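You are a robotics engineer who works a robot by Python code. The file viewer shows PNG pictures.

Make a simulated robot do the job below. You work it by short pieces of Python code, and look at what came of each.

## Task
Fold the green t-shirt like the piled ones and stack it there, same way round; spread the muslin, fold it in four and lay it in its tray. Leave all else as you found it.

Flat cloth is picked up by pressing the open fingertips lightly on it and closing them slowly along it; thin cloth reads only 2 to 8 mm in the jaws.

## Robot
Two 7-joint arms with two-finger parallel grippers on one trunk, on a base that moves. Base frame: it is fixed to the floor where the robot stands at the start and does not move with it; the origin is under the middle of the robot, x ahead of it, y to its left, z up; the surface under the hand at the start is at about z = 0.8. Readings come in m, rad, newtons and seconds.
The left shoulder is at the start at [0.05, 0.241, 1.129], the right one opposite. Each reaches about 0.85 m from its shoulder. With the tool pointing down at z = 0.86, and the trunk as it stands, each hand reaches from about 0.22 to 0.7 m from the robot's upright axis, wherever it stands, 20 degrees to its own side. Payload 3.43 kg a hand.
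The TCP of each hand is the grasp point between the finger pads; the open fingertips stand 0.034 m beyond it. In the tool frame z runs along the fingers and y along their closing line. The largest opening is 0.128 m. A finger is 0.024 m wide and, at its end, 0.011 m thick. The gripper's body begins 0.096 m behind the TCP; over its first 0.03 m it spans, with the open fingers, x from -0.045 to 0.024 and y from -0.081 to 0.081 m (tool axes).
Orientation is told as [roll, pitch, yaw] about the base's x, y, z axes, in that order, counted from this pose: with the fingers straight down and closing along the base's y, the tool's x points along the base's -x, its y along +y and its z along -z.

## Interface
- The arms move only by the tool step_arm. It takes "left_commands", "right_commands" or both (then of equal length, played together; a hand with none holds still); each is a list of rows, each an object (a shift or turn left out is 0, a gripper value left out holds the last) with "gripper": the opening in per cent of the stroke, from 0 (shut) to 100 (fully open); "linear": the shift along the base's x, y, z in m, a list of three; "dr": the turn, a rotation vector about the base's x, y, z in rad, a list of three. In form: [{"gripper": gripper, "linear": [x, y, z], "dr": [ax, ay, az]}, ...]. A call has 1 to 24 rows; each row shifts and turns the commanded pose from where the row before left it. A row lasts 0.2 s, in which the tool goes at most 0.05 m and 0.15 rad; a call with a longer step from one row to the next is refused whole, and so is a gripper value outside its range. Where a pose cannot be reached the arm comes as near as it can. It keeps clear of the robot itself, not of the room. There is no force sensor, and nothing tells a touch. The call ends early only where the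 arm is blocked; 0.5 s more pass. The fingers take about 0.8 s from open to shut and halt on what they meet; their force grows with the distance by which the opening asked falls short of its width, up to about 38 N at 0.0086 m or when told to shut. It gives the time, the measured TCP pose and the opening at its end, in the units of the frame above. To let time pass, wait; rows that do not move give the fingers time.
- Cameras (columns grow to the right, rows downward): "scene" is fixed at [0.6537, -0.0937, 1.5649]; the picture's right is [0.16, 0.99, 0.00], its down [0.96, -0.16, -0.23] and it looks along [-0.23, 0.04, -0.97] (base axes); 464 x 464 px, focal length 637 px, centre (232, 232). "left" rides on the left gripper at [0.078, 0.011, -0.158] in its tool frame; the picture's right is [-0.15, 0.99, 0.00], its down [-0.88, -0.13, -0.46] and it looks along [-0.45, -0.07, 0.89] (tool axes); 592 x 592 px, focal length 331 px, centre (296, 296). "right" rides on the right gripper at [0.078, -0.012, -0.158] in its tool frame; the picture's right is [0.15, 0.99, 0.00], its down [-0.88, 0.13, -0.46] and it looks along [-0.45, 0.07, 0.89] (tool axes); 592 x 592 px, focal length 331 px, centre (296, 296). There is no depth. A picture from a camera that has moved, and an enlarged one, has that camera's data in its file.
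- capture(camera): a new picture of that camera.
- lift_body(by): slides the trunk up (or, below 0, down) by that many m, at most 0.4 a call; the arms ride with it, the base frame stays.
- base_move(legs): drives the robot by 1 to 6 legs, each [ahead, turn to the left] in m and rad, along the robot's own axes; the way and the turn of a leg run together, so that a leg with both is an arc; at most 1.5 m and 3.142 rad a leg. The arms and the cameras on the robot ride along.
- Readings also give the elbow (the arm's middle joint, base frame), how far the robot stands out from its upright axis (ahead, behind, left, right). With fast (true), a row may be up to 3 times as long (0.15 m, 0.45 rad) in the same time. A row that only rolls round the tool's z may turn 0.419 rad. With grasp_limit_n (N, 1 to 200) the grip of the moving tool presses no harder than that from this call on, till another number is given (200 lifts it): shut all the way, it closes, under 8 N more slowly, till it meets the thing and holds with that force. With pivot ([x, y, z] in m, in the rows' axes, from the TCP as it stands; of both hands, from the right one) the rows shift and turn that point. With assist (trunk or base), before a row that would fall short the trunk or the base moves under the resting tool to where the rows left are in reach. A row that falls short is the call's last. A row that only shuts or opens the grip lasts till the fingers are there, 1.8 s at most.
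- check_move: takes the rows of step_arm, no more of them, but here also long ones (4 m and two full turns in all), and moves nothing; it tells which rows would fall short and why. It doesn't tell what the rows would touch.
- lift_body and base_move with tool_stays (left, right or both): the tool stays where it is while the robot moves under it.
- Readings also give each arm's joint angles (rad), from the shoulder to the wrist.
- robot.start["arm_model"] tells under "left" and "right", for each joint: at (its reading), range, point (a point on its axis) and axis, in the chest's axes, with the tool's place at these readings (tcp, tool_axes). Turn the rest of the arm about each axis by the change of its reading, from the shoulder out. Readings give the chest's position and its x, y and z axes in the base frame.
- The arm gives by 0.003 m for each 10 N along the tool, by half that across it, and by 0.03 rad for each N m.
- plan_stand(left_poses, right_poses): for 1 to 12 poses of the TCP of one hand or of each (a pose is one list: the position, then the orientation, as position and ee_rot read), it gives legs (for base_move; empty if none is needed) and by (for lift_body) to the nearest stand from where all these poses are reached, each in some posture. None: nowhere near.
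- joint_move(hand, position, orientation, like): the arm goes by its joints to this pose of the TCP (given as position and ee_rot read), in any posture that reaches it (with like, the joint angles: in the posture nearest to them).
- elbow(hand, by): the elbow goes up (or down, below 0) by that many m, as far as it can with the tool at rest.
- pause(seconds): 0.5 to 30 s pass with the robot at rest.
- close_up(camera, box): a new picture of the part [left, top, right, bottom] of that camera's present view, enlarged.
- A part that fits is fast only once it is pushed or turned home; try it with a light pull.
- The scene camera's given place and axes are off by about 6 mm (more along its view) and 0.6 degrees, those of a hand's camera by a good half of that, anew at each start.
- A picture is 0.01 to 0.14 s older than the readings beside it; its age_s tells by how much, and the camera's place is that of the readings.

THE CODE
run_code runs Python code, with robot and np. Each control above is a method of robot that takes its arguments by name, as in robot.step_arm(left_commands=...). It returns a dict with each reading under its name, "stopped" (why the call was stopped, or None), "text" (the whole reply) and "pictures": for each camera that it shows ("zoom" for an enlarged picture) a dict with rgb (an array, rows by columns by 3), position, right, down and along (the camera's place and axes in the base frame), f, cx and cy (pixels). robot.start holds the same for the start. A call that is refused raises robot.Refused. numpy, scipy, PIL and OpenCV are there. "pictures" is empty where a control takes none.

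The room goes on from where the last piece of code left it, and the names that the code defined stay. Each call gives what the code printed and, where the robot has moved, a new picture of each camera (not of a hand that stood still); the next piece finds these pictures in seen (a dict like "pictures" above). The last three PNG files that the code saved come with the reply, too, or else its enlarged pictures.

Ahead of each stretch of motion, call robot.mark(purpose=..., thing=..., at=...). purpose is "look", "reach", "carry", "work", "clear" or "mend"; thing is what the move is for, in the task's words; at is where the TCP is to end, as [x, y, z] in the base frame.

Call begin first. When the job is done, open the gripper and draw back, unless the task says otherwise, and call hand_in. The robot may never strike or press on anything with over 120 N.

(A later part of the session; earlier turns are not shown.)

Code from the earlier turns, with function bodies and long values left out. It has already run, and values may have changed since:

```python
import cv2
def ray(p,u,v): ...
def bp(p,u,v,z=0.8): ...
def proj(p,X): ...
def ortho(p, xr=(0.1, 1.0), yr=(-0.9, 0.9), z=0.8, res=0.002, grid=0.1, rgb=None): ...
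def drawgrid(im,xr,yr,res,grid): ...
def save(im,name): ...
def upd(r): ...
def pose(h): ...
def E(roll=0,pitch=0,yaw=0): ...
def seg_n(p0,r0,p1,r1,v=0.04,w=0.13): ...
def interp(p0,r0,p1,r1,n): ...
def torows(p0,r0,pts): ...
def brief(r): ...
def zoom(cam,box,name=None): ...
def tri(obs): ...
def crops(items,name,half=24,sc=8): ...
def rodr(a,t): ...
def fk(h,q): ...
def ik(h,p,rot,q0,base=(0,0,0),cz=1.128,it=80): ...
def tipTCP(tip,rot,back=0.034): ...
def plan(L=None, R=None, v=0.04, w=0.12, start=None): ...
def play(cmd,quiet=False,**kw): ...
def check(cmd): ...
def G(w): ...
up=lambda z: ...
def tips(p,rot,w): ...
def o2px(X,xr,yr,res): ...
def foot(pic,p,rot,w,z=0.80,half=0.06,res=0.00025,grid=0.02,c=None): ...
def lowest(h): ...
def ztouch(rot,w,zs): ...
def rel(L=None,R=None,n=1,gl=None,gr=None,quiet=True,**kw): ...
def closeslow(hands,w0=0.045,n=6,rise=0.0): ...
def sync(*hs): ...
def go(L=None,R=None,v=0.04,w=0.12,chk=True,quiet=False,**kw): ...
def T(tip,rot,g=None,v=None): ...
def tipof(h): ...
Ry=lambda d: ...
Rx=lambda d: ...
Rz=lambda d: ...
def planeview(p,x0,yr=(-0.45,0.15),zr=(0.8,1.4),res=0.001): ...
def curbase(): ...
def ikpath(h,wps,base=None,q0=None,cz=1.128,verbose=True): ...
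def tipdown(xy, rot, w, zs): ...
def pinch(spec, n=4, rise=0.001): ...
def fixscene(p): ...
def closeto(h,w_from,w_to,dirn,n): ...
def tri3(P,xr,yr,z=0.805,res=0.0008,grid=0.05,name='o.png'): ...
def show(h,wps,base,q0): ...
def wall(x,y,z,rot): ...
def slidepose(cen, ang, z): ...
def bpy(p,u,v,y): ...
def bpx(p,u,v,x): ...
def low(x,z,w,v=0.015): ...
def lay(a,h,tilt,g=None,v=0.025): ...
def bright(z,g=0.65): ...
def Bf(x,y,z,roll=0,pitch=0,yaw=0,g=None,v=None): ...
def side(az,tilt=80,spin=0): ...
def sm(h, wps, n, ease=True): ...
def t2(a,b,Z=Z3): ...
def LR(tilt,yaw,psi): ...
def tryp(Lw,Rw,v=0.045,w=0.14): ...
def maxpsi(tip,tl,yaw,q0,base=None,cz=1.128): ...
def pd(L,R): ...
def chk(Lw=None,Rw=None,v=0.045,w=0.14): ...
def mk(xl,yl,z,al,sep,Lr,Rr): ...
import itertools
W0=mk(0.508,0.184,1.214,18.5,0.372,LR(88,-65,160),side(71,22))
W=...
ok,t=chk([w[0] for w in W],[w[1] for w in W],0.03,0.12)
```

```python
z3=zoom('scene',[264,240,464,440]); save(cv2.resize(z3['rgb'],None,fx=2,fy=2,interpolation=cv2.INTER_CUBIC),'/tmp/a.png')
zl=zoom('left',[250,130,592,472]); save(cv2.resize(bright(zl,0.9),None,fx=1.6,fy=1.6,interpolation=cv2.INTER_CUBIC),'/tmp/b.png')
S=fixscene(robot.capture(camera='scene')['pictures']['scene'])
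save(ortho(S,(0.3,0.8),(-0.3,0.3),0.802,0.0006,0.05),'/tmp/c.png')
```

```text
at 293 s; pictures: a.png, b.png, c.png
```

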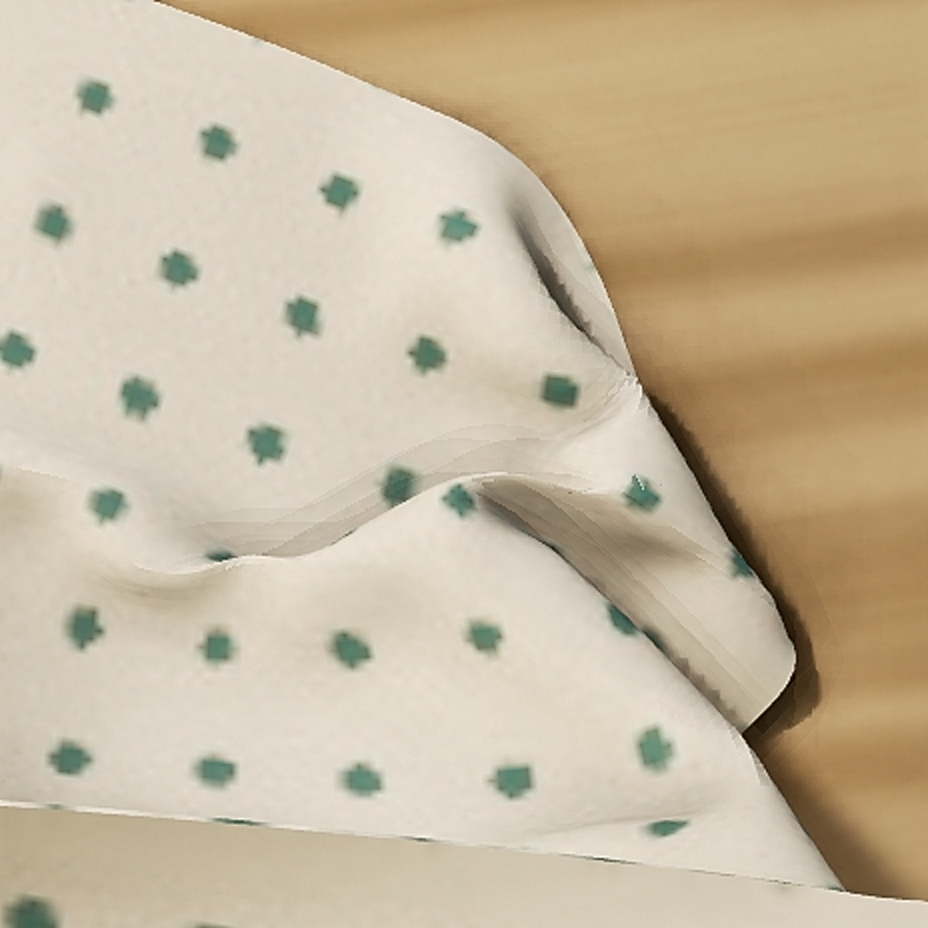

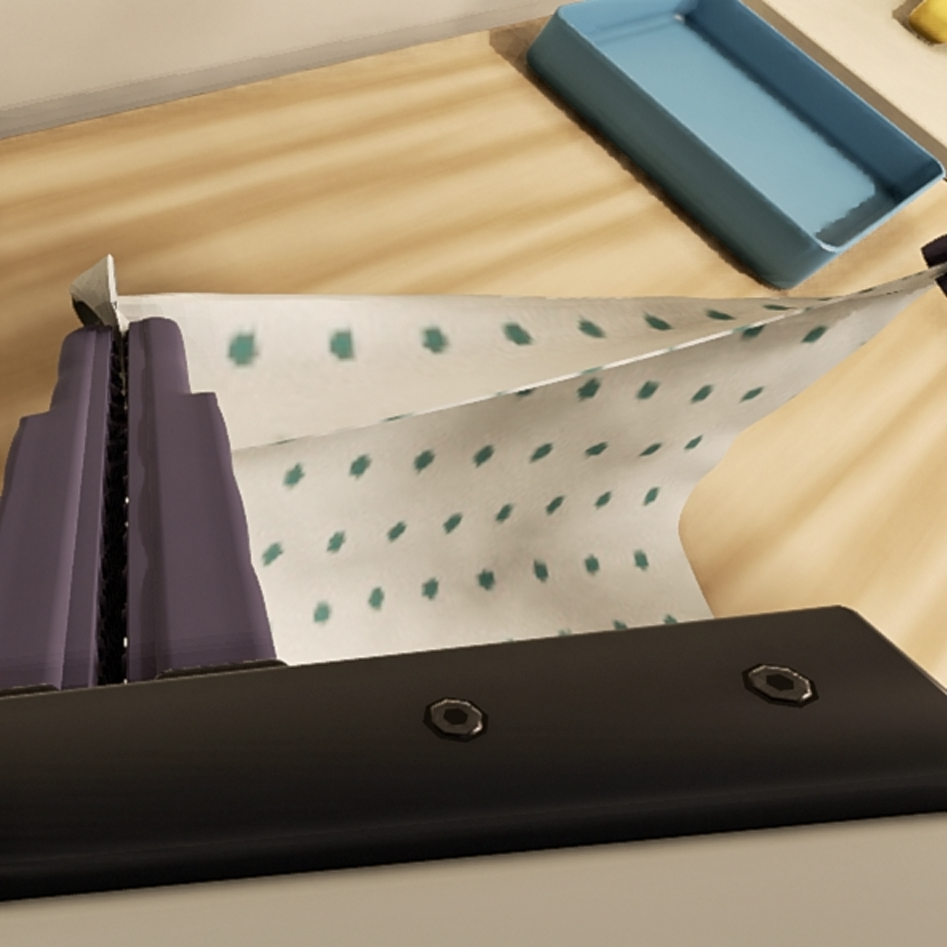

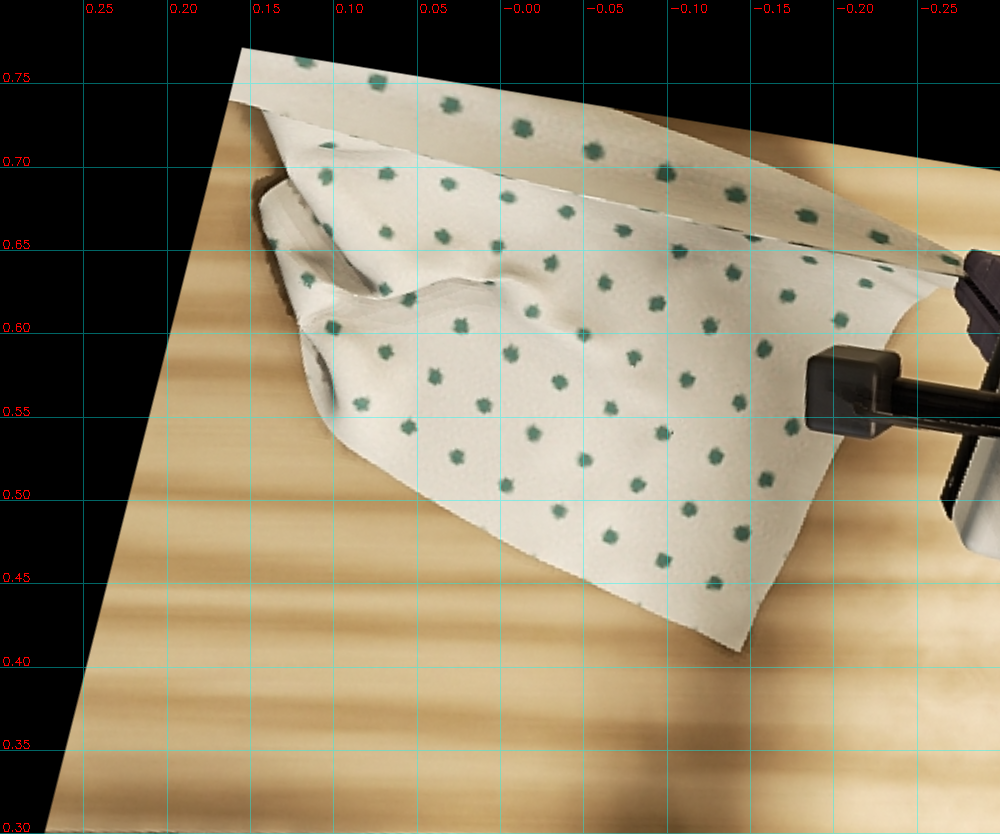

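```python
def RR(tilt,yaw=0,roll=0): return Rz(yaw)*Rx(roll)*Ry(-tilt)*Rz(-90)
Lw=[T([0.765,0.14,1.09],LR(70,-48,158)),T([0.775,0.175,1.205],LR(80,-48,155))]
Rw=[T([0.69,-0.228,1.11],RR(30,-11,5)),T([0.755,-0.20,1.235],RR(50,-3,8))]
print([round(pd(a,b),3) for a,b in zip(Lw,Rw)])
ikpath('left',Lw);ikpath('right',Rw)
robot.mark(purpose='mend',thing='muslin',at=Lw[-1][0].tolist())
r=go(Lw,Rw,v=0.028,w=0.12)
if r: r=upd(robot.pause(seconds=1.5))
```

```text
[np.float64(0.367), np.float64(0.368)]
  left [0.74 0.16 1.1 ] err 0.000 [ 1.75  0.89 -1.68  1.4   2.35 -0.52  2.87] elb [0.32 0.46 1.16] wr [0.6  0.33 1.18]
  left [0.75 0.2  1.21] err 0.000 [ 1.78  0.9  -1.49  1.26  2.46 -0.64  2.72] elb [0.32 0.46 1.17] wr [0.6  0.37 1.25]
  right [ 0.67 -0.23  1.14] err 0.000 [ 2.3   0.59 -1.99  1.43 -1.38  1.31 -0.57] elb [ 0.33 -0.41  1.3 ] wr [ 0.55 -0.22  1.34]
  right [ 0.73 -0.2   1.26] err 0.000 [ 2.35  0.52 -1.92  1.28 -1.51  1.13 -0.67] elb [ 0.32 -0.39  1.32] wr [ 0.55 -0.21  1.41]
10 rows: every row is in reach
t 295.1 stopped: None
  left [0.7542, 0.1962, 1.2095] [  66.3   65.  -159.4] w 0.0022 q [1.787, 0.895, -1.51, 1.257, 2.478, -0.63, 2.721] elb [0.3192, 0.4557, 1.1699]
  right [0.7322, -0.2054, 1.2554] [ 50.   8. -93.] w 0.0017 q [2.337, 0.517, -1.902, 1.264, -1.513, 1.14, -0.682] elb [0.3247, -0.3918, 1.3145]
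  base [0.0646, -0.0164, 0.003] chest [0.068, -0.0156, 1.1254] [-0.296, 0.105]
at 297 s; pictures: scene, right, left
```

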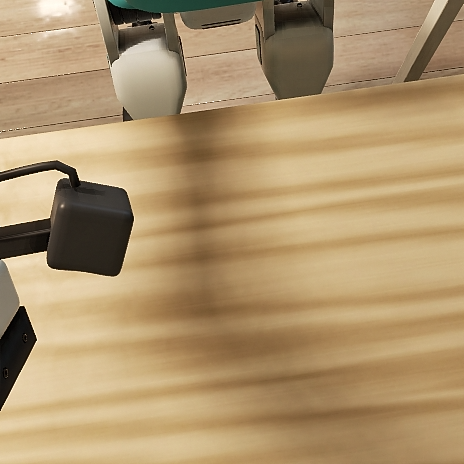

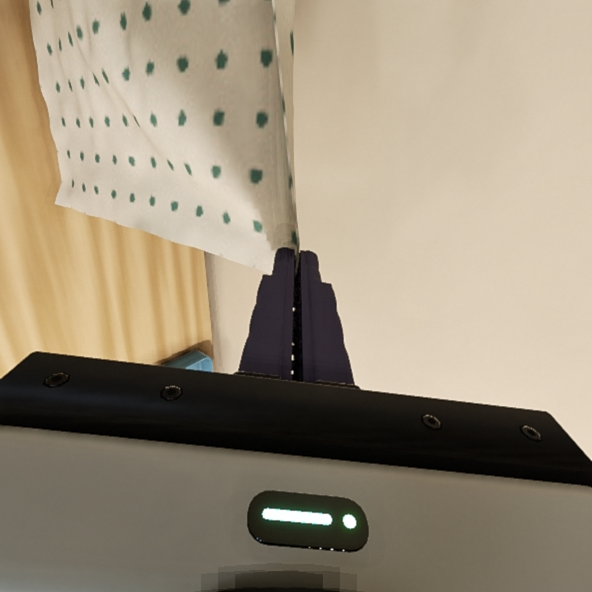

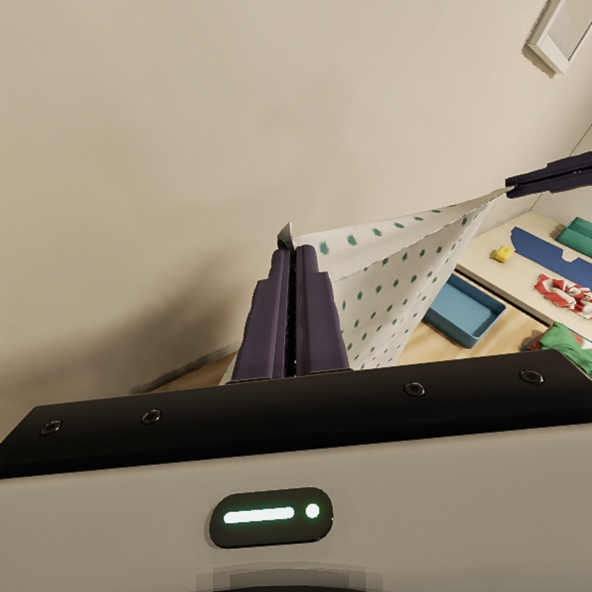

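```python
Lw=[T([0.74,0.177,1.16],LR(76,-52,148)),T([0.61,0.18,1.04],LR(60,-66,126)),T([0.47,0.18,0.91],LR(46,-80,102))]
Rw=[T([0.715,-0.2,1.19],RR(43,-2,8)),T([0.585,-0.199,1.06],RR(26,-3,10)),T([0.44,-0.198,0.915],RR(10,-4,12))]
print([round(pd(a,b),3) for a,b in zip(Lw,Rw)])
ikpath('left',Lw);ikpath('right',Rw)
robot.mark(purpose='work',thing='muslin',at=Lw[-1][0].tolist())
r=go(Lw,Rw,v=0.03,w=0.12)
```

```text
[np.float64(0.371), np.float64(0.373), np.float64(0.372)]
  left [0.72 0.2  1.17] err 0.000 [ 1.73  0.99 -1.5   1.37  2.48 -0.69  2.62] elb [0.3  0.47 1.16] wr [0.58 0.38 1.23]
  left [0.6  0.21 1.06] err 0.000 [ 1.67  1.22 -1.55  1.69  2.38 -0.91  2.43] elb [0.24 0.51 1.14] wr [0.51 0.39 1.18]
  left [0.47 0.2  0.93] err 0.000 [ 1.55  1.42 -1.65  2.05  2.18 -0.96  2.16] elb [0.18 0.53 1.12] wr [0.44 0.37 1.1 ]
  right [ 0.69 -0.2   1.21] err 0.000 [ 2.34  0.6  -1.9   1.43 -1.46  1.2  -0.65] elb [ 0.31 -0.42  1.31] wr [ 0.53 -0.22  1.39]
  right [ 0.57 -0.2   1.09] err 0.000 [ 2.33  0.84 -1.95  1.9  -1.36  1.25 -0.45] elb [ 0.28 -0.47  1.27] wr [ 0.46 -0.23  1.3 ]
  right [ 0.43 -0.2   0.95] err 0.000 [ 2.21  1.06 -2.09  2.34 -1.43  1.15 -0.26] elb [ 0.26 -0.52  1.22] wr [ 0.39 -0.25  1.18]
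15 rows: every row is in reach
t 300.3 stopped: None
  left [0.4663, 0.2041, 0.9357] [  2.1  46.6 103. ] w 0.0022 q [1.56, 1.421, -1.655, 2.042, 2.197, -0.956, 2.155] elb [0.1809, 0.53, 1.1224]
  right [0.4373, -0.1993, 0.9484] [ 10.4  12.7 -93.7] w 0.0017 q [2.215, 1.038, -2.091, 2.33, -1.424, 1.136, -0.26] elb [0.2629, -0.5171, 1.2197]
  base [0.0647, -0.0164, 0.003] chest [0.0669, -0.0162, 1.1246] [-0.296, 0.105]
at 300 s; pictures: scene, right, left
```

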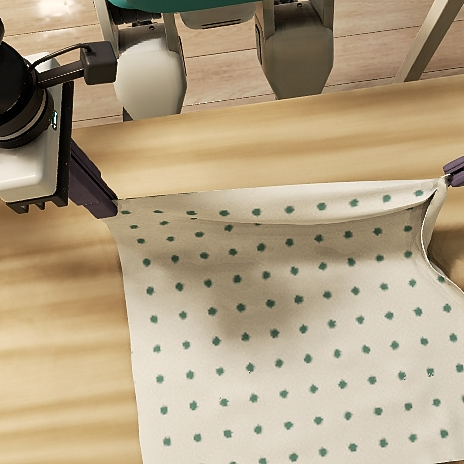

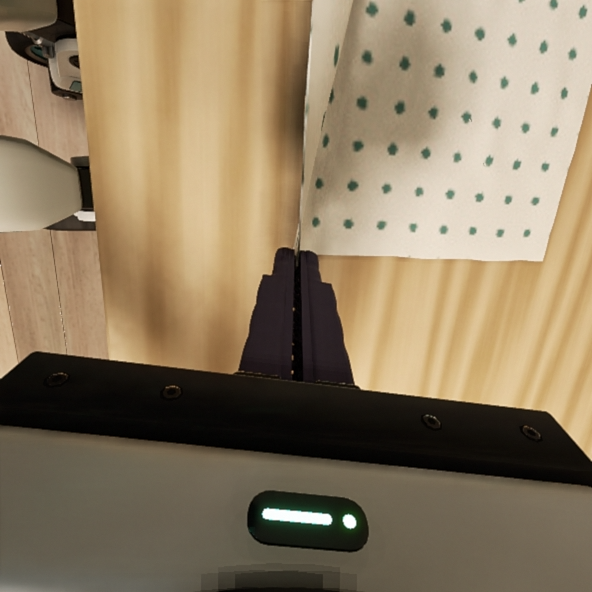

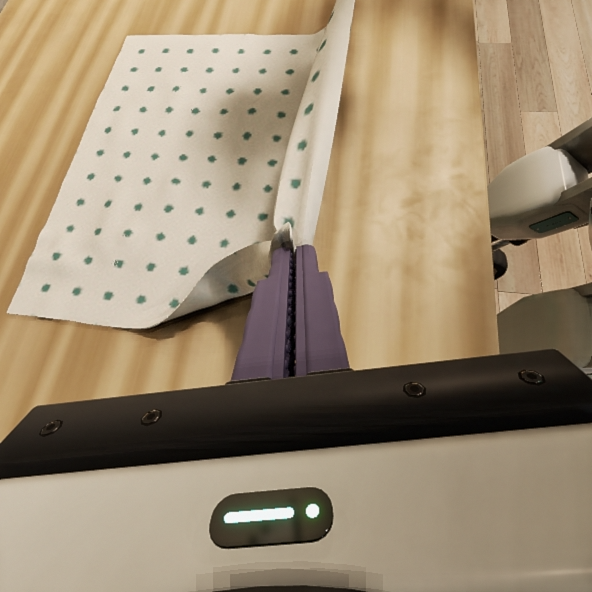

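```python
P={c:robot.capture(camera=c)['pictures'][c] for c in ['scene','right','left']}
z3=zoom('scene',[324,140,464,300]); save(cv2.resize(z3['rgb'],None,fx=2,fy=2,interpolation=cv2.INTER_CUBIC),'/tmp/a.png')
zl=zoom('left',[160,100,420,360]); save(cv2.resize(bright(zl,0.9),None,fx=1.6,fy=1.6,interpolation=cv2.INTER_CUBIC),'/tmp/b.png')
zr=zoom('right',[200,0,460,260]); save(cv2.resize(bright(zr,0.9),None,fx=1.6,fy=1.6,interpolation=cv2.INTER_CUBIC),'/tmp/c.png')
print('B',bp(P['left'],6,313,0.802),'C',bp(P['left'],127,35,0.802),bp(P['right'],543,261,0.802))
print('left edge',bp(P['left'],135,329,0.802),'right edge',bp(P['right'],400,257,0.802))
```

```text
B [0.77669617 0.19956854 0.802     ] C [ 0.76055557 -0.21147254  0.802     ] [ 0.76131791 -0.20688983  0.802     ]
left edge [0.63538402 0.2051476  0.802     ] right edge [ 0.57934206 -0.20365549  0.802     ]
at 301 s; pictures: a.png, b.png, c.png
```

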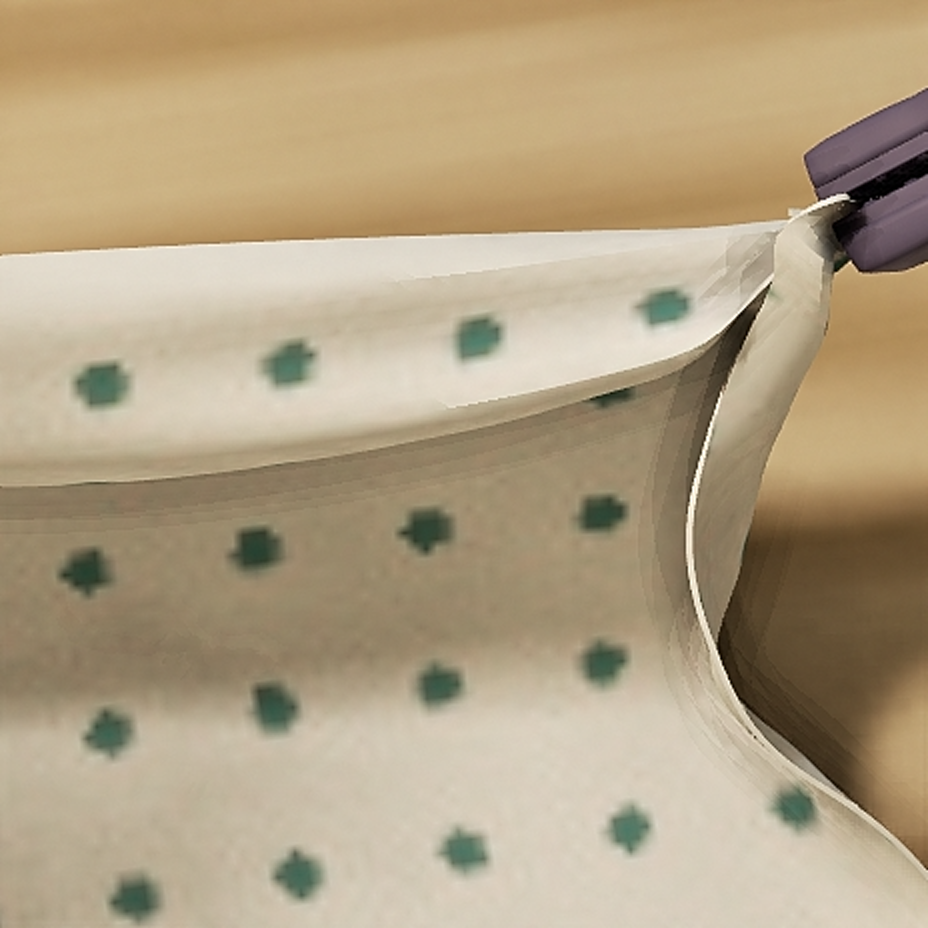

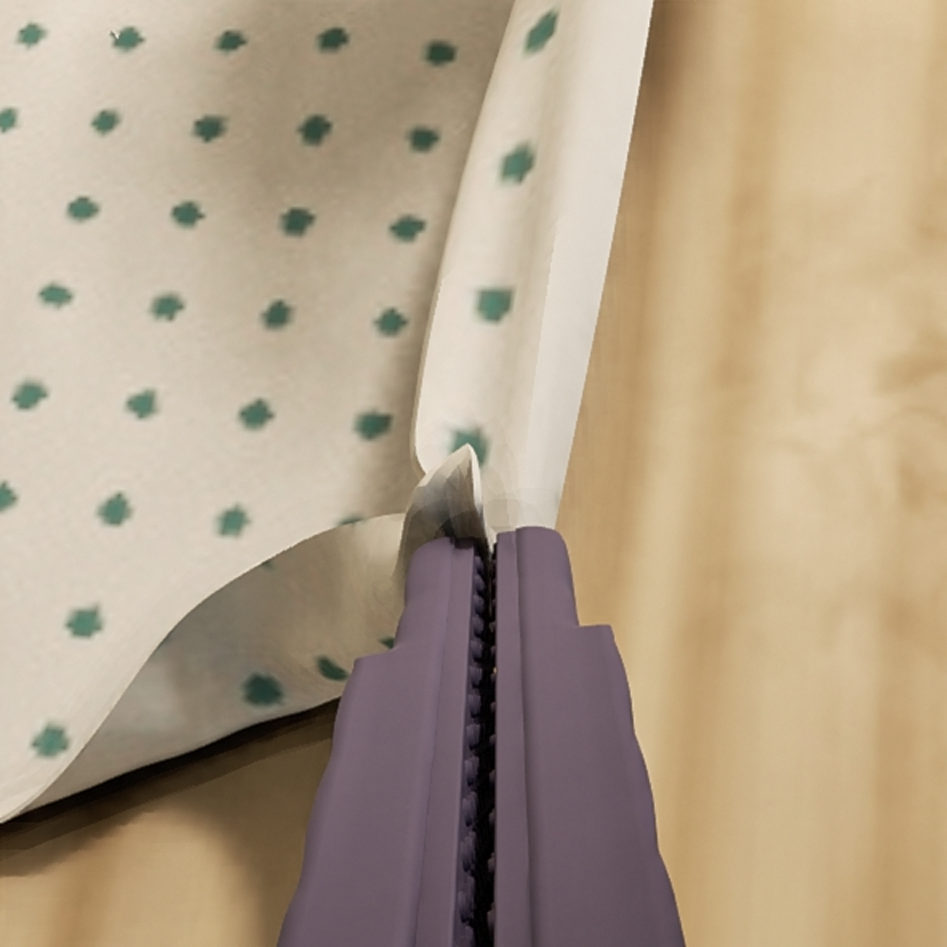

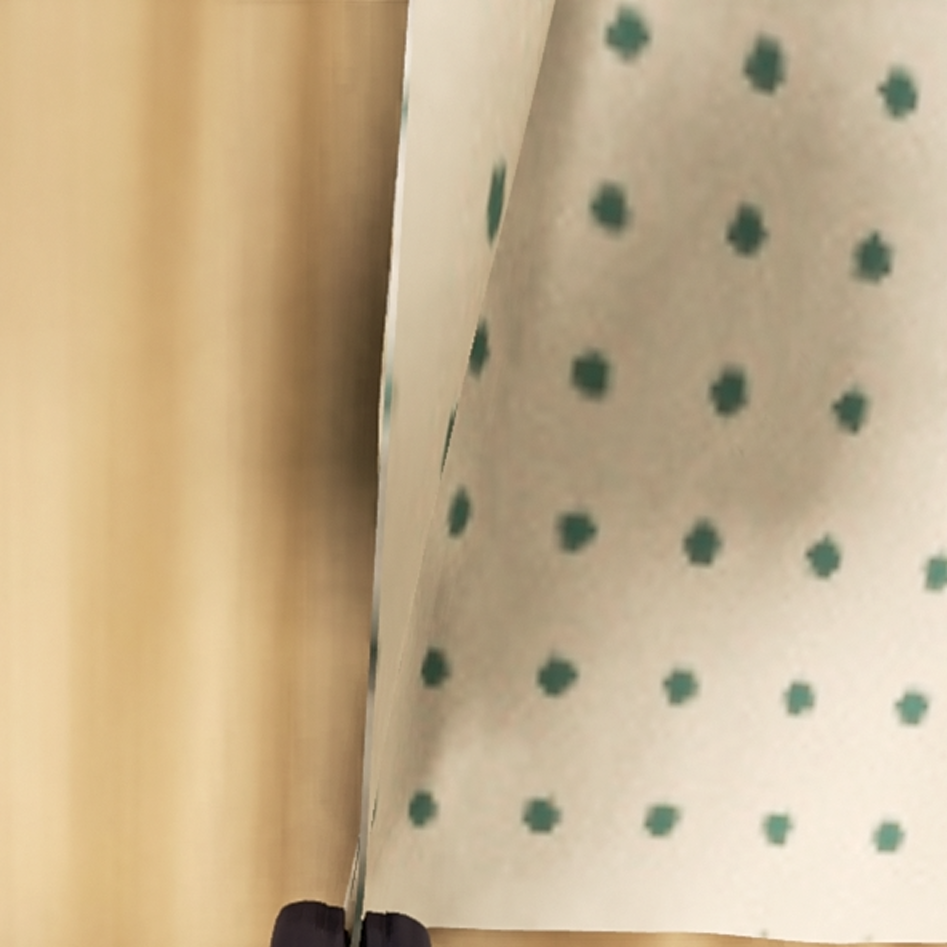

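```python
Lw=[T([0.425,0.183,0.86],LR(42,-85,96)),T([0.402,0.185,0.826],LR(38,-88,92))]
Rw=[T([0.39,-0.197,0.858],RR(8,-2,10)),T([0.362,-0.196,0.818],RR(7,-1,8))]
print([round(pd(a,b),3) for a,b in zip(Lw,Rw)])
ikpath('left',Lw);ikpath('right',Rw)
robot.mark(purpose='work',thing='muslin',at=Lw[-1][0].tolist())
r=go(Lw,Rw,v=0.022,w=0.12)
z3=zoom('scene',[324,110,464,270]); save(cv2.resize(z3['rgb'],None,fx=2,fy=2,interpolation=cv2.INTER_CUBIC),'/tmp/a.png')
zl=zoom('left',[160,100,420,360]); save(cv2.resize(bright(zl,0.9),None,fx=1.6,fy=1.6,interpolation=cv2.INTER_CUBIC),'/tmp/b.png')
```

```text
[np.float64(0.373), np.float64(0.374)]
  left [0.42 0.21 0.89] err 0.000 [ 1.49  1.46 -1.72  2.13  2.09 -0.93  2.07] elb [0.17 0.53 1.12] wr [0.41 0.36 1.06]
  left [0.4  0.21 0.85] err 0.000 [ 1.45  1.46 -1.77  2.17  1.97 -0.91  2.07] elb [0.17 0.53 1.12] wr [0.4  0.35 1.04]
  right [ 0.39 -0.2   0.89] err 0.000 [ 2.13  1.05 -2.2   2.49 -1.63  1.09 -0.13] elb [ 0.27 -0.52  1.21] wr [ 0.35 -0.24  1.12]
  right [ 0.36 -0.2   0.85] err 0.007 [ 2.08  0.95 -2.33  2.51 -1.78  1.   -0.02] elb [ 0.29 -0.5   1.21] wr [ 0.34 -0.23  1.08]
7 rows: right hand would fall short: row 6, 7 (row 6: joint 4 at its end (1 is at the shoulder); short by 0.009 m and 0.0 rad; the last pose is in reach with the trunk moved by 0.05 m; with assist the robot looks for a place from which the rows are in reach)
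at 301 s; pictures: scene, a.png, b.png
```

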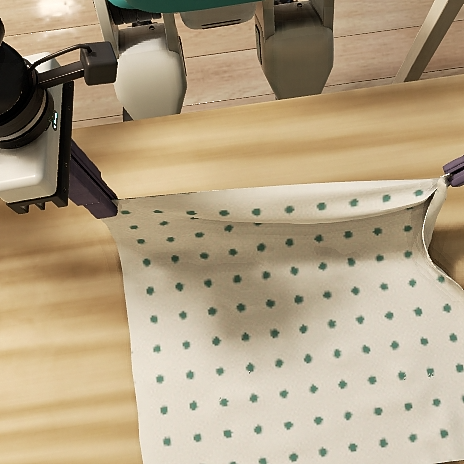

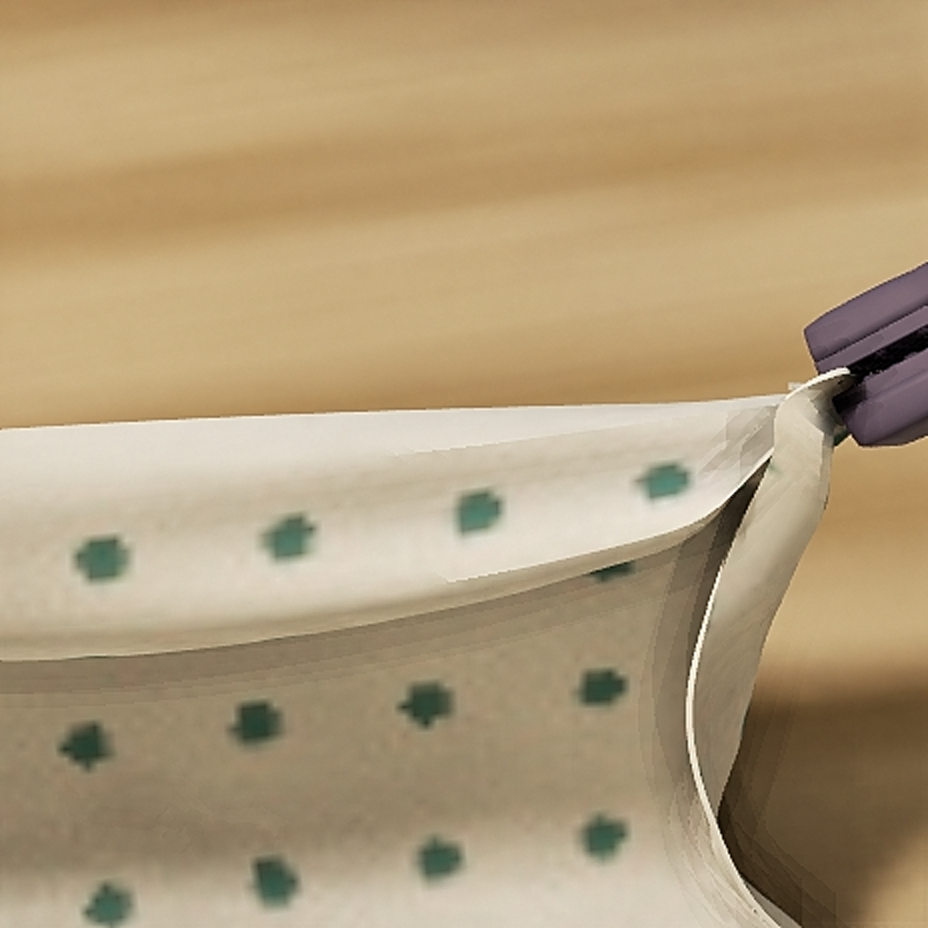

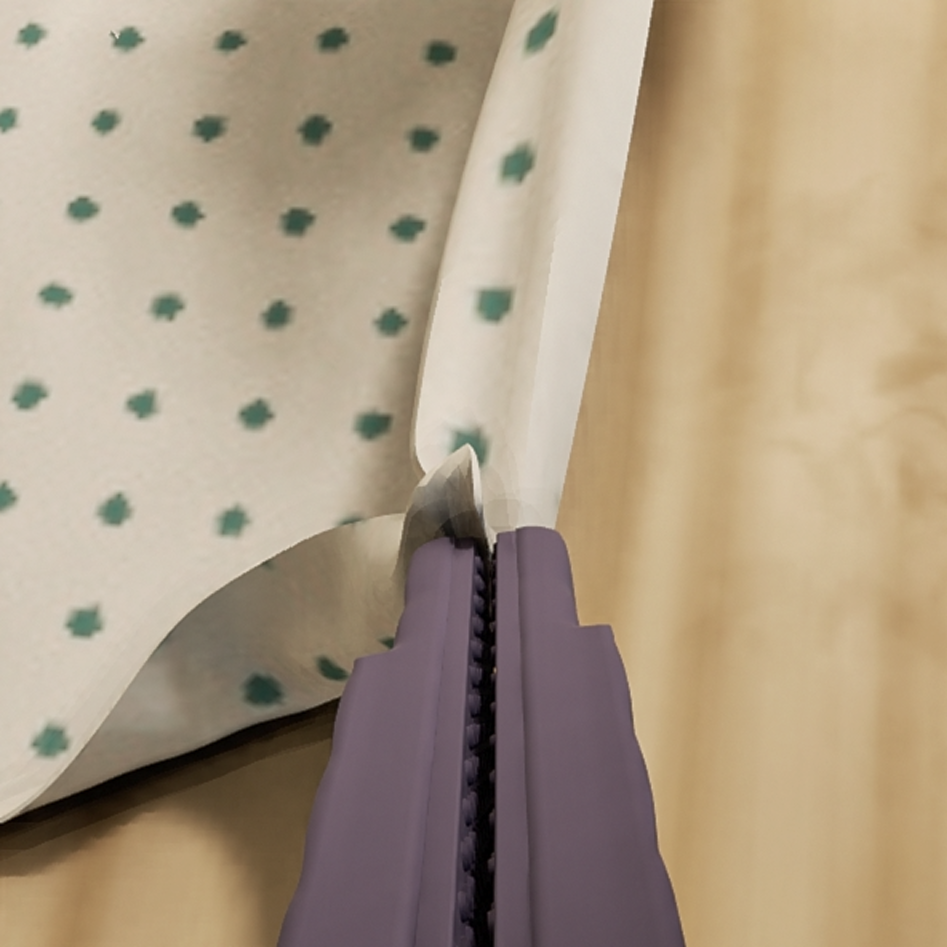

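```python
Lw=[T([0.415,0.184,0.862],LR(42,-85,96)),T([0.378,0.186,0.822],LR(38,-88,92))]
Rw=[T([0.392,-0.197,0.86],RR(4,-2,12)),T([0.362,-0.196,0.816],RR(0,-1,12))]
print([round(pd(a,b),3) for a,b in zip(Lw,Rw)])
r=go(Lw,Rw,v=0.022,w=0.12)
z3=zoom('scene',[324,100,464,260]); save(cv2.resize(z3['rgb'],None,fx=2,fy=2,interpolation=cv2.INTER_CUBIC),'/tmp/a.png')
zl=zoom('left',[160,100,420,360]); save(cv2.resize(bright(zl,0.9),None,fx=1.6,fy=1.6,interpolation=cv2.INTER_CUBIC),'/tmp/b.png')
```

```text
[np.float64(0.374), np.float64(0.375)]
7 rows: every row is in reach
t 303.0 stopped: None
  left [0.3772, 0.2051, 0.85] [-0.3 39.2 92. ] w 0.0022 q [1.412, 1.536, -1.761, 2.253, 1.955, -0.883, 2.058] elb [0.1434, 0.5355, 1.113]
  right [0.3655, -0.2003, 0.8492] [  0.3  12.5 -91.1] w 0.0017 q [1.93, 1.082, -2.166, 2.435, -1.62, 1.054, -0.25] elb [0.2741, -0.5247, 1.1689]
  base [0.0647, -0.0164, 0.003] chest [0.0668, -0.0163, 1.1244] [-0.296, 0.105]
at 303 s; pictures: scene, right, left, a.png, b.png
```

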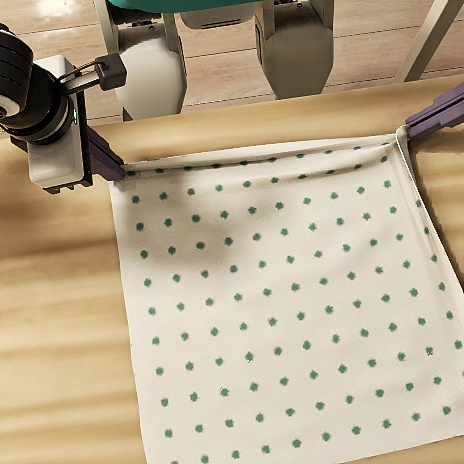

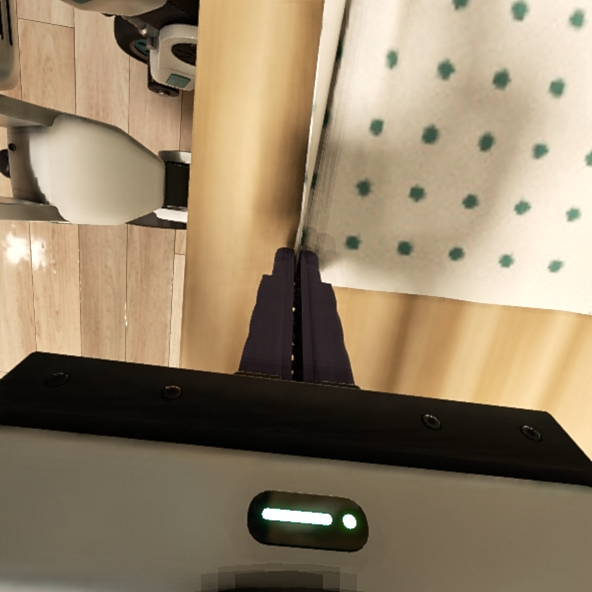

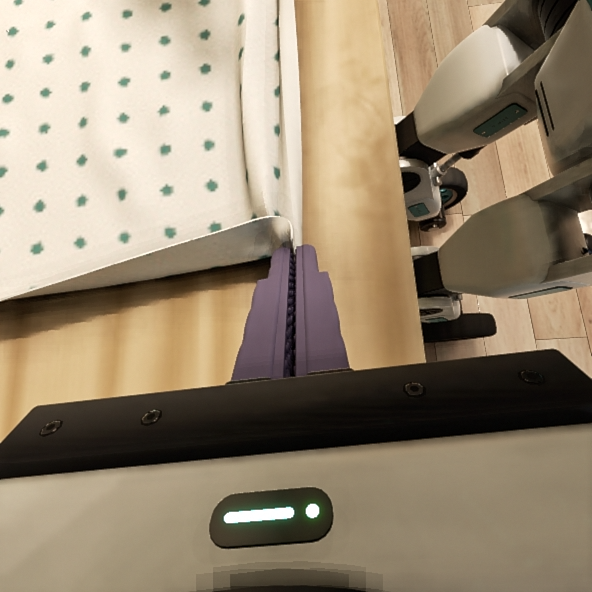

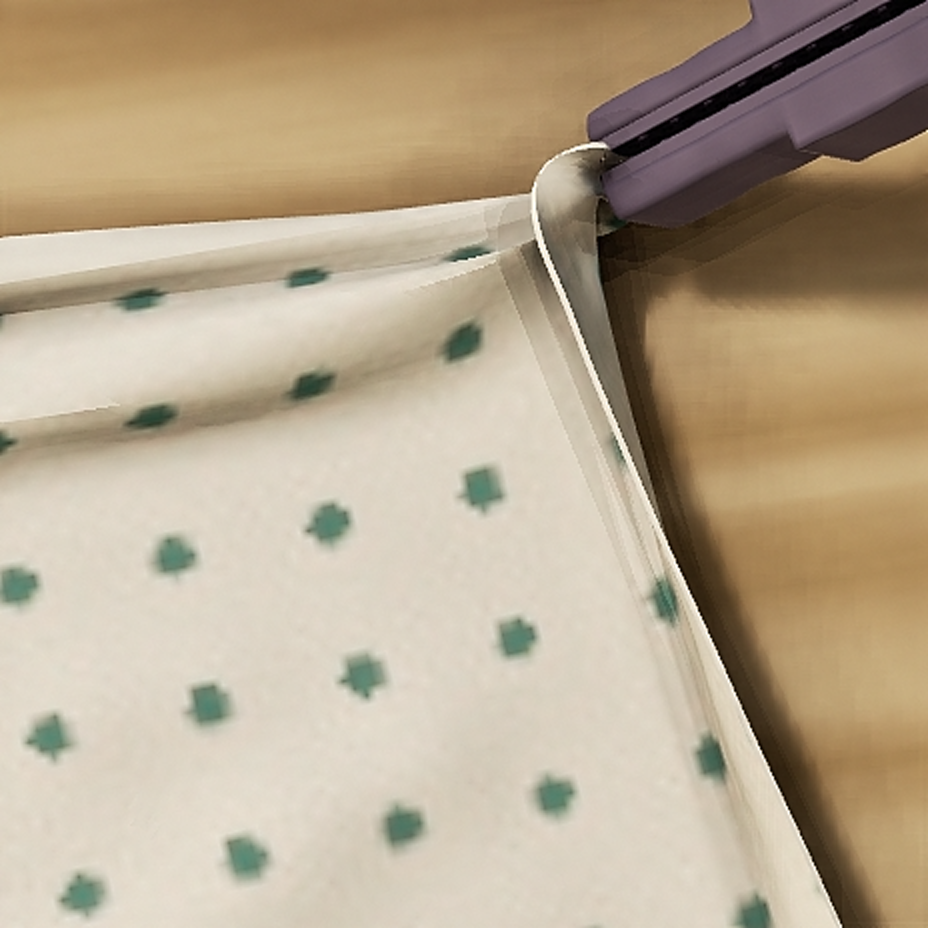

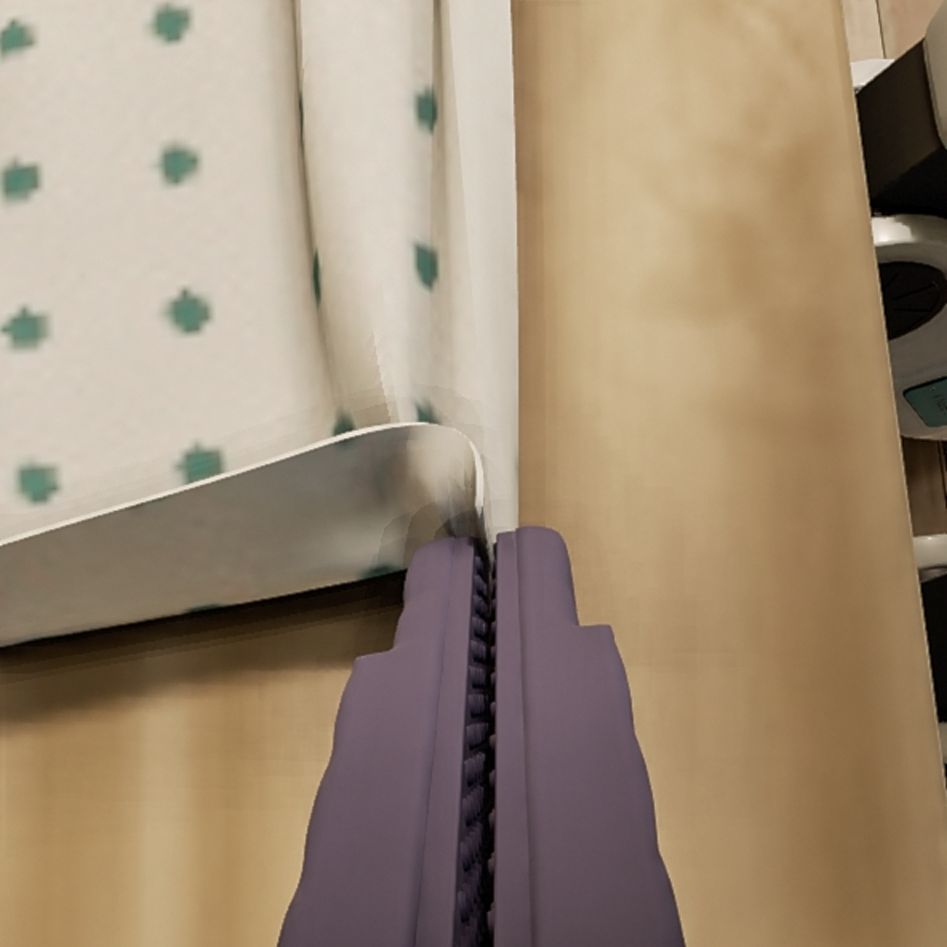

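```python
robot.mark(purpose='clear',thing='muslin',at=[0.36,0.22,0.85])
Lw=[T([0.372,0.190,0.818],LR(36,-88,92),G(0.012)),T([0.362,0.196,0.816],LR(34,-88,92),G(0.03)),T([0.357,0.206,0.815],LR(32,-88,92),G(0.036))]
Rw=[T([0.358,-0.196,0.811],RR(0,-1,11),G(0.012)),T([0.347,-0.196,0.808],RR(-3,-1,10),G(0.03)),T([0.340,-0.196,0.807],RR(-4,-1,10),G(0.03))]
r=go(Lw,Rw,v=0.008,w=0.12)
z3=zoom('scene',[324,90,464,250]); save(cv2.resize(z3['rgb'],None,fx=2,fy=2,interpolation=cv2.INTER_CUBIC),'/tmp/a.png')
zl=zoom('left',[160,100,420,360]); save(cv2.resize(bright(zl,0.9),None,fx=1.6,fy=1.6,interpolation=cv2.INTER_CUBIC),'/tmp/b.png')
zr=zoom('right',[190,120,410,340]); save(cv2.resize(bright(zr,0.9),None,fx=1.6,fy=1.6,interpolation=cv2.INTER_CUBIC),'/tmp/c.png')
```

```text
5 rows: every row is in reach
t 305.0 stopped: None
  left [0.358, 0.2224, 0.845] [-0.1 32.3 92.2] w 0.0363 q [1.417, 1.588, -1.742, 2.328, 1.815, -0.962, 2.173] elb [0.1293, 0.5372, 1.1208]
  right [0.3446, -0.1995, 0.839] [ -4.1  10.3 -91.2] w 0.0301 q [1.901, 1.045, -2.169, 2.435, -1.587, 1.084, -0.236] elb [0.283, -0.515, 1.1688]
  base [0.0647, -0.0164, 0.003] chest [0.0669, -0.0162, 1.1244] [-0.296, 0.105]
at 305 s; pictures: scene, right, left, a.png, b.png, c.png
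```

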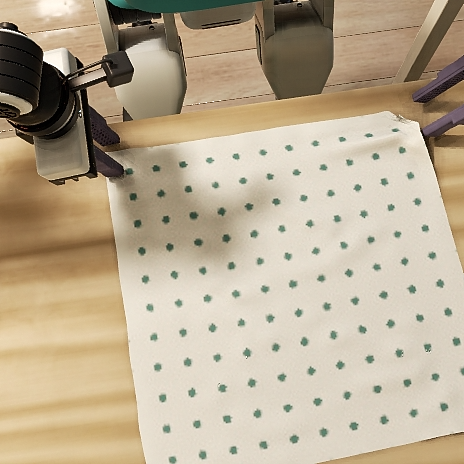

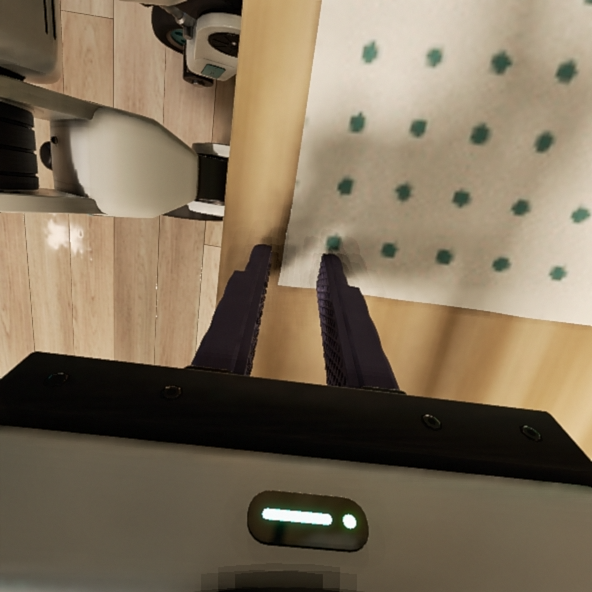

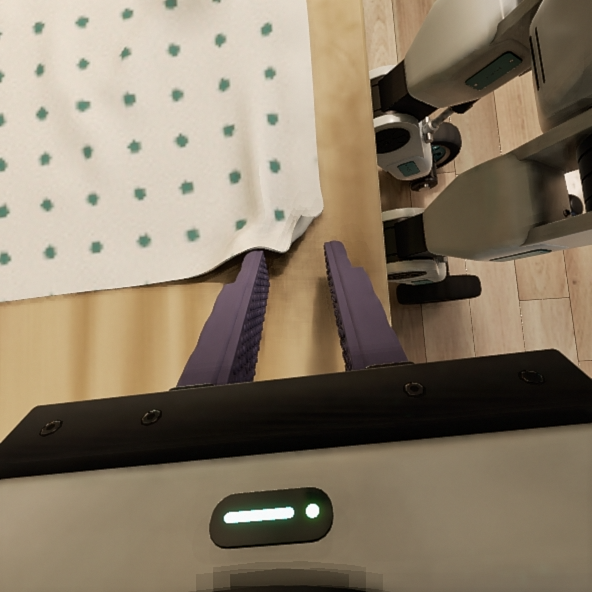

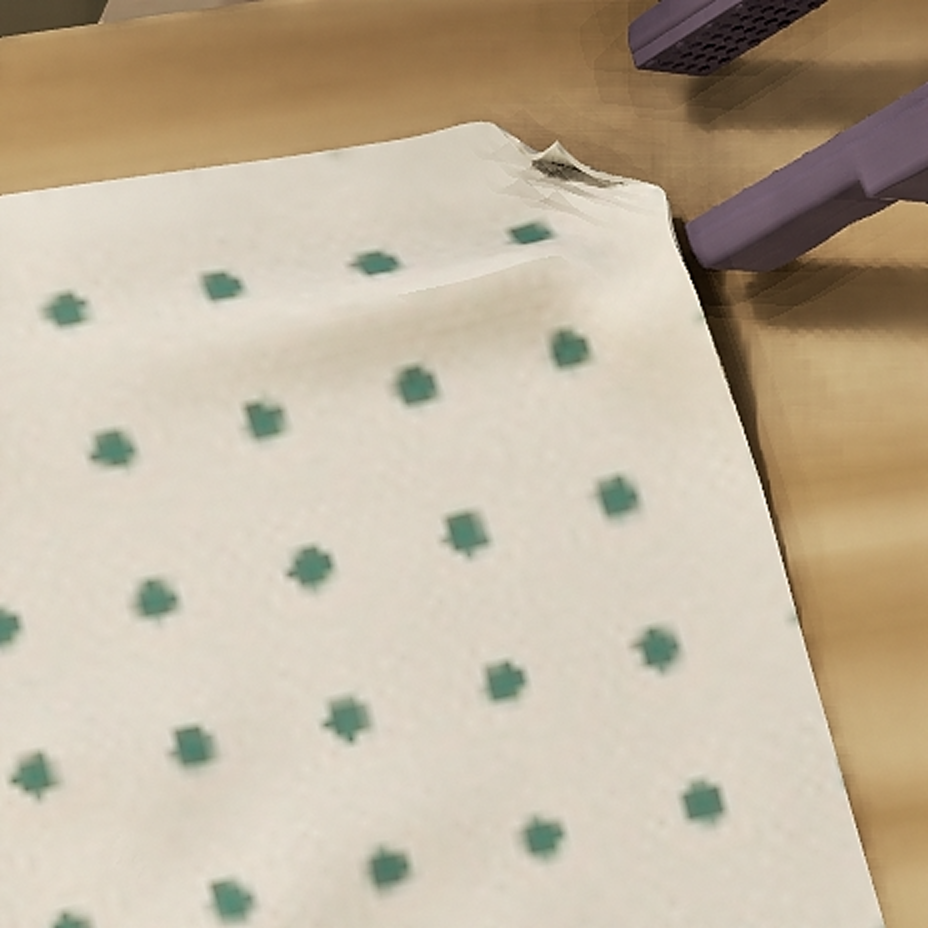

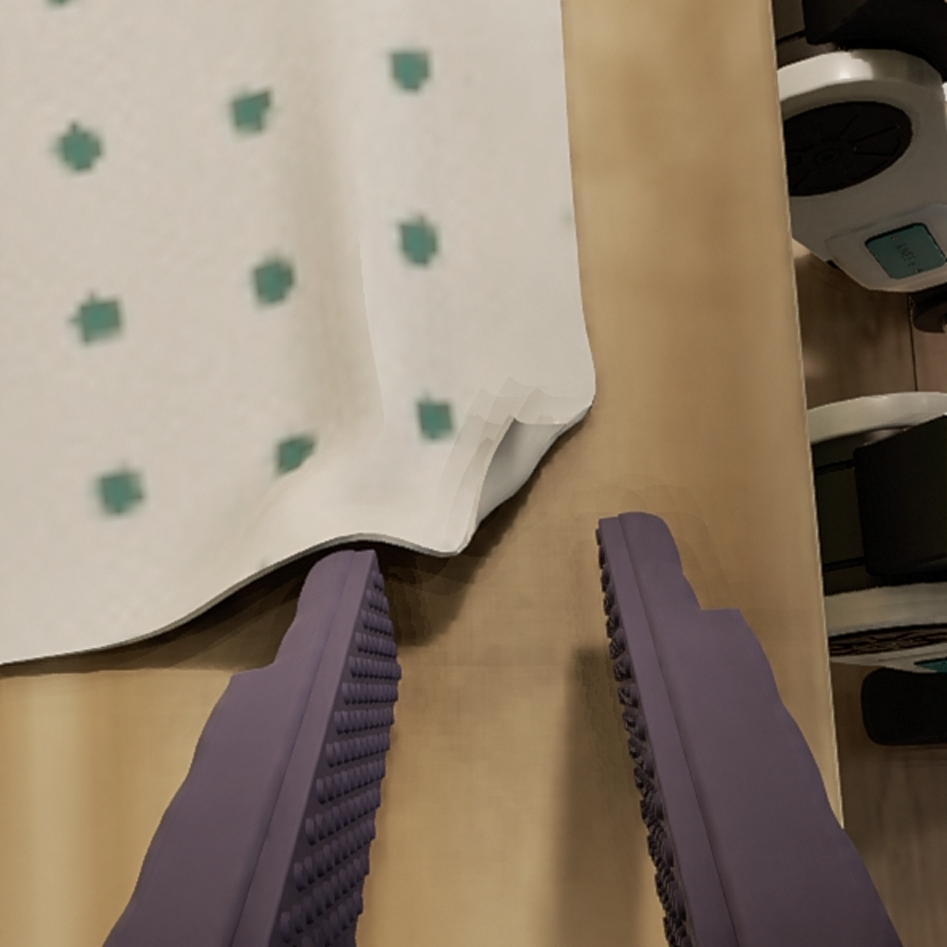

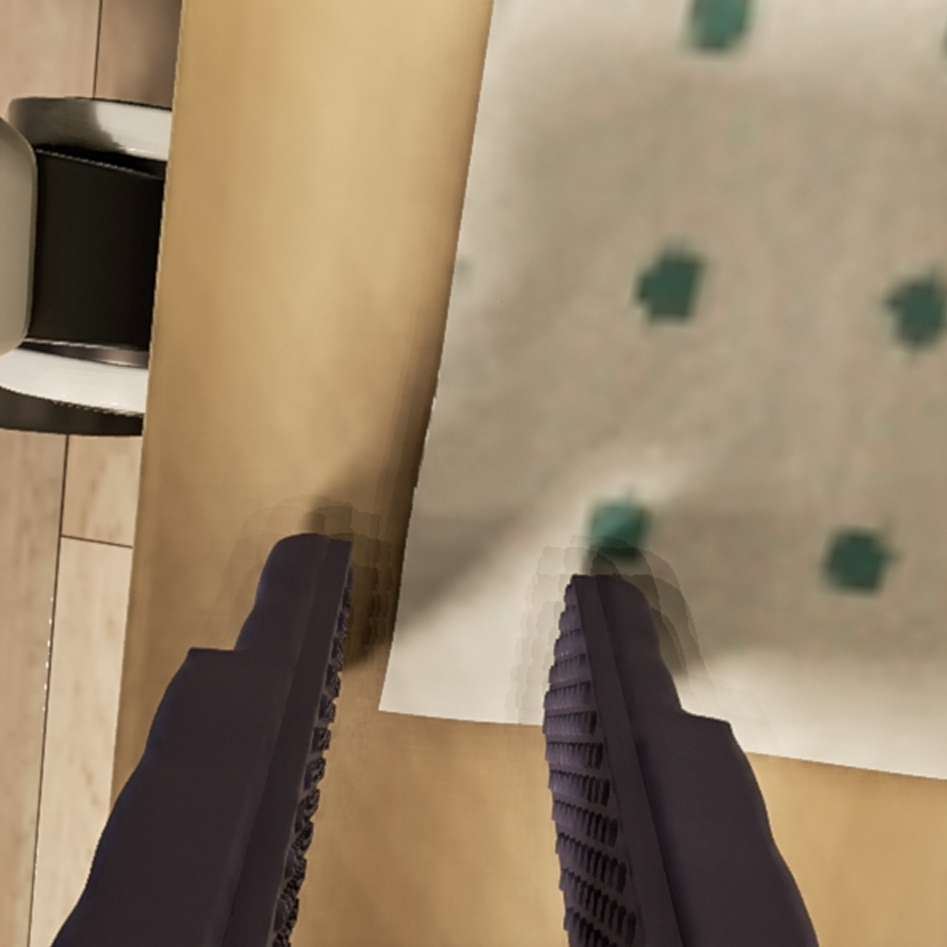

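```python
P={c:robot.capture(camera=c)['pictures'][c] for c in ['scene','right','left']}
print('dog-ear tip',tri([(fixscene(z3),557/2,143/2),(zl,515/1.6,420/1.6)]))
print('fold ends',tri([(fixscene(z3),490/2,123/2),(zl,595/1.6,400/1.6)]),tri([(fixscene(z3),665/2,190/2),(zl,460/1.6,552/1.6)]))
print('D',bp(zr,380/1.6,710/1.6,0.803),'right edge',bp(P['right'],590,325,0.801),'near edge',bp(P['right'],322,2,0.801),bp(P['left'],308,2,0.801),bp(P['left'],316,140,0.801),'left edge',bp(P['left'],2,301,0.801),bp(P['left'],120,287,0.801))
S=fixscene(P['scene']); save(ortho(S,(0.28,0.8),(-0.28,0.28),0.801,0.0006,0.05),'/tmp/c.png')
def dots(p,z=0.801):
    im=p['rgb'].astype(int); m=((im[...,1]-im[...,0])>12).astype(np.uint8)
    n,lab,st,cen=cv2.connectedComponentsWithStats(m)
    return np.array([bp(p,c[0]+0.5,c[1]+0.5,z) for c,s in zip(cen[1:],st[1:]) if 6<s[4]<600])
def lattice(X):
    from scipy.spatial import cKDTree
    X=X[:,:2]; t=cKDTree(X); d,i=t.query(X,k=3); v=np.vstack([X[i[:,k]]-X for k in (1,2)]); L=np.linalg.norm(v,axis=1); v=v[(L>0.03)&(L<0.04)]
    a=np.angle(np.mean(np.exp(4j*np.arctan2(v[:,1],v[:,0]))))/4; return np.degrees(a),np.median(np.linalg.norm(v,axis=1))
X=dots(S); X=X[(X[:,0]>0.33)]; print(len(X),lattice(X),X.min(0),X.max(0))
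```

```text
dog-ear tip (array([0.3504, 0.1734, 0.8163]), [[-0.1, -0.1], [-0.1, 0.0]])
fold ends (array([0.3361, 0.1656, 0.799 ]), [[-0.7, -0.9], [-1.4, 1.0]]) (array([0.3629, 0.1952, 0.8123]), [[-1.3, -1.2], [-2.0, 1.8]])
D [ 0.33180299 -0.20795086  0.803     ] right edge [ 0.53420654 -0.20561071  0.801     ] near edge [ 0.33609992 -0.05493974  0.801     ] [0.33274067 0.01166264 0.801     ] [0.33626702 0.11600941 0.801     ] left edge [0.57039518 0.20734156 0.801     ] [0.4816789  0.20542617 0.801     ]
120 (np.float64(1.474147180531936), np.float64(0.034603888429341007)) [ 0.36490311 -0.17502152  0.801     ] [0.71606524 0.18064548 0.801     ]
at 305 s; pictures: c.png
```

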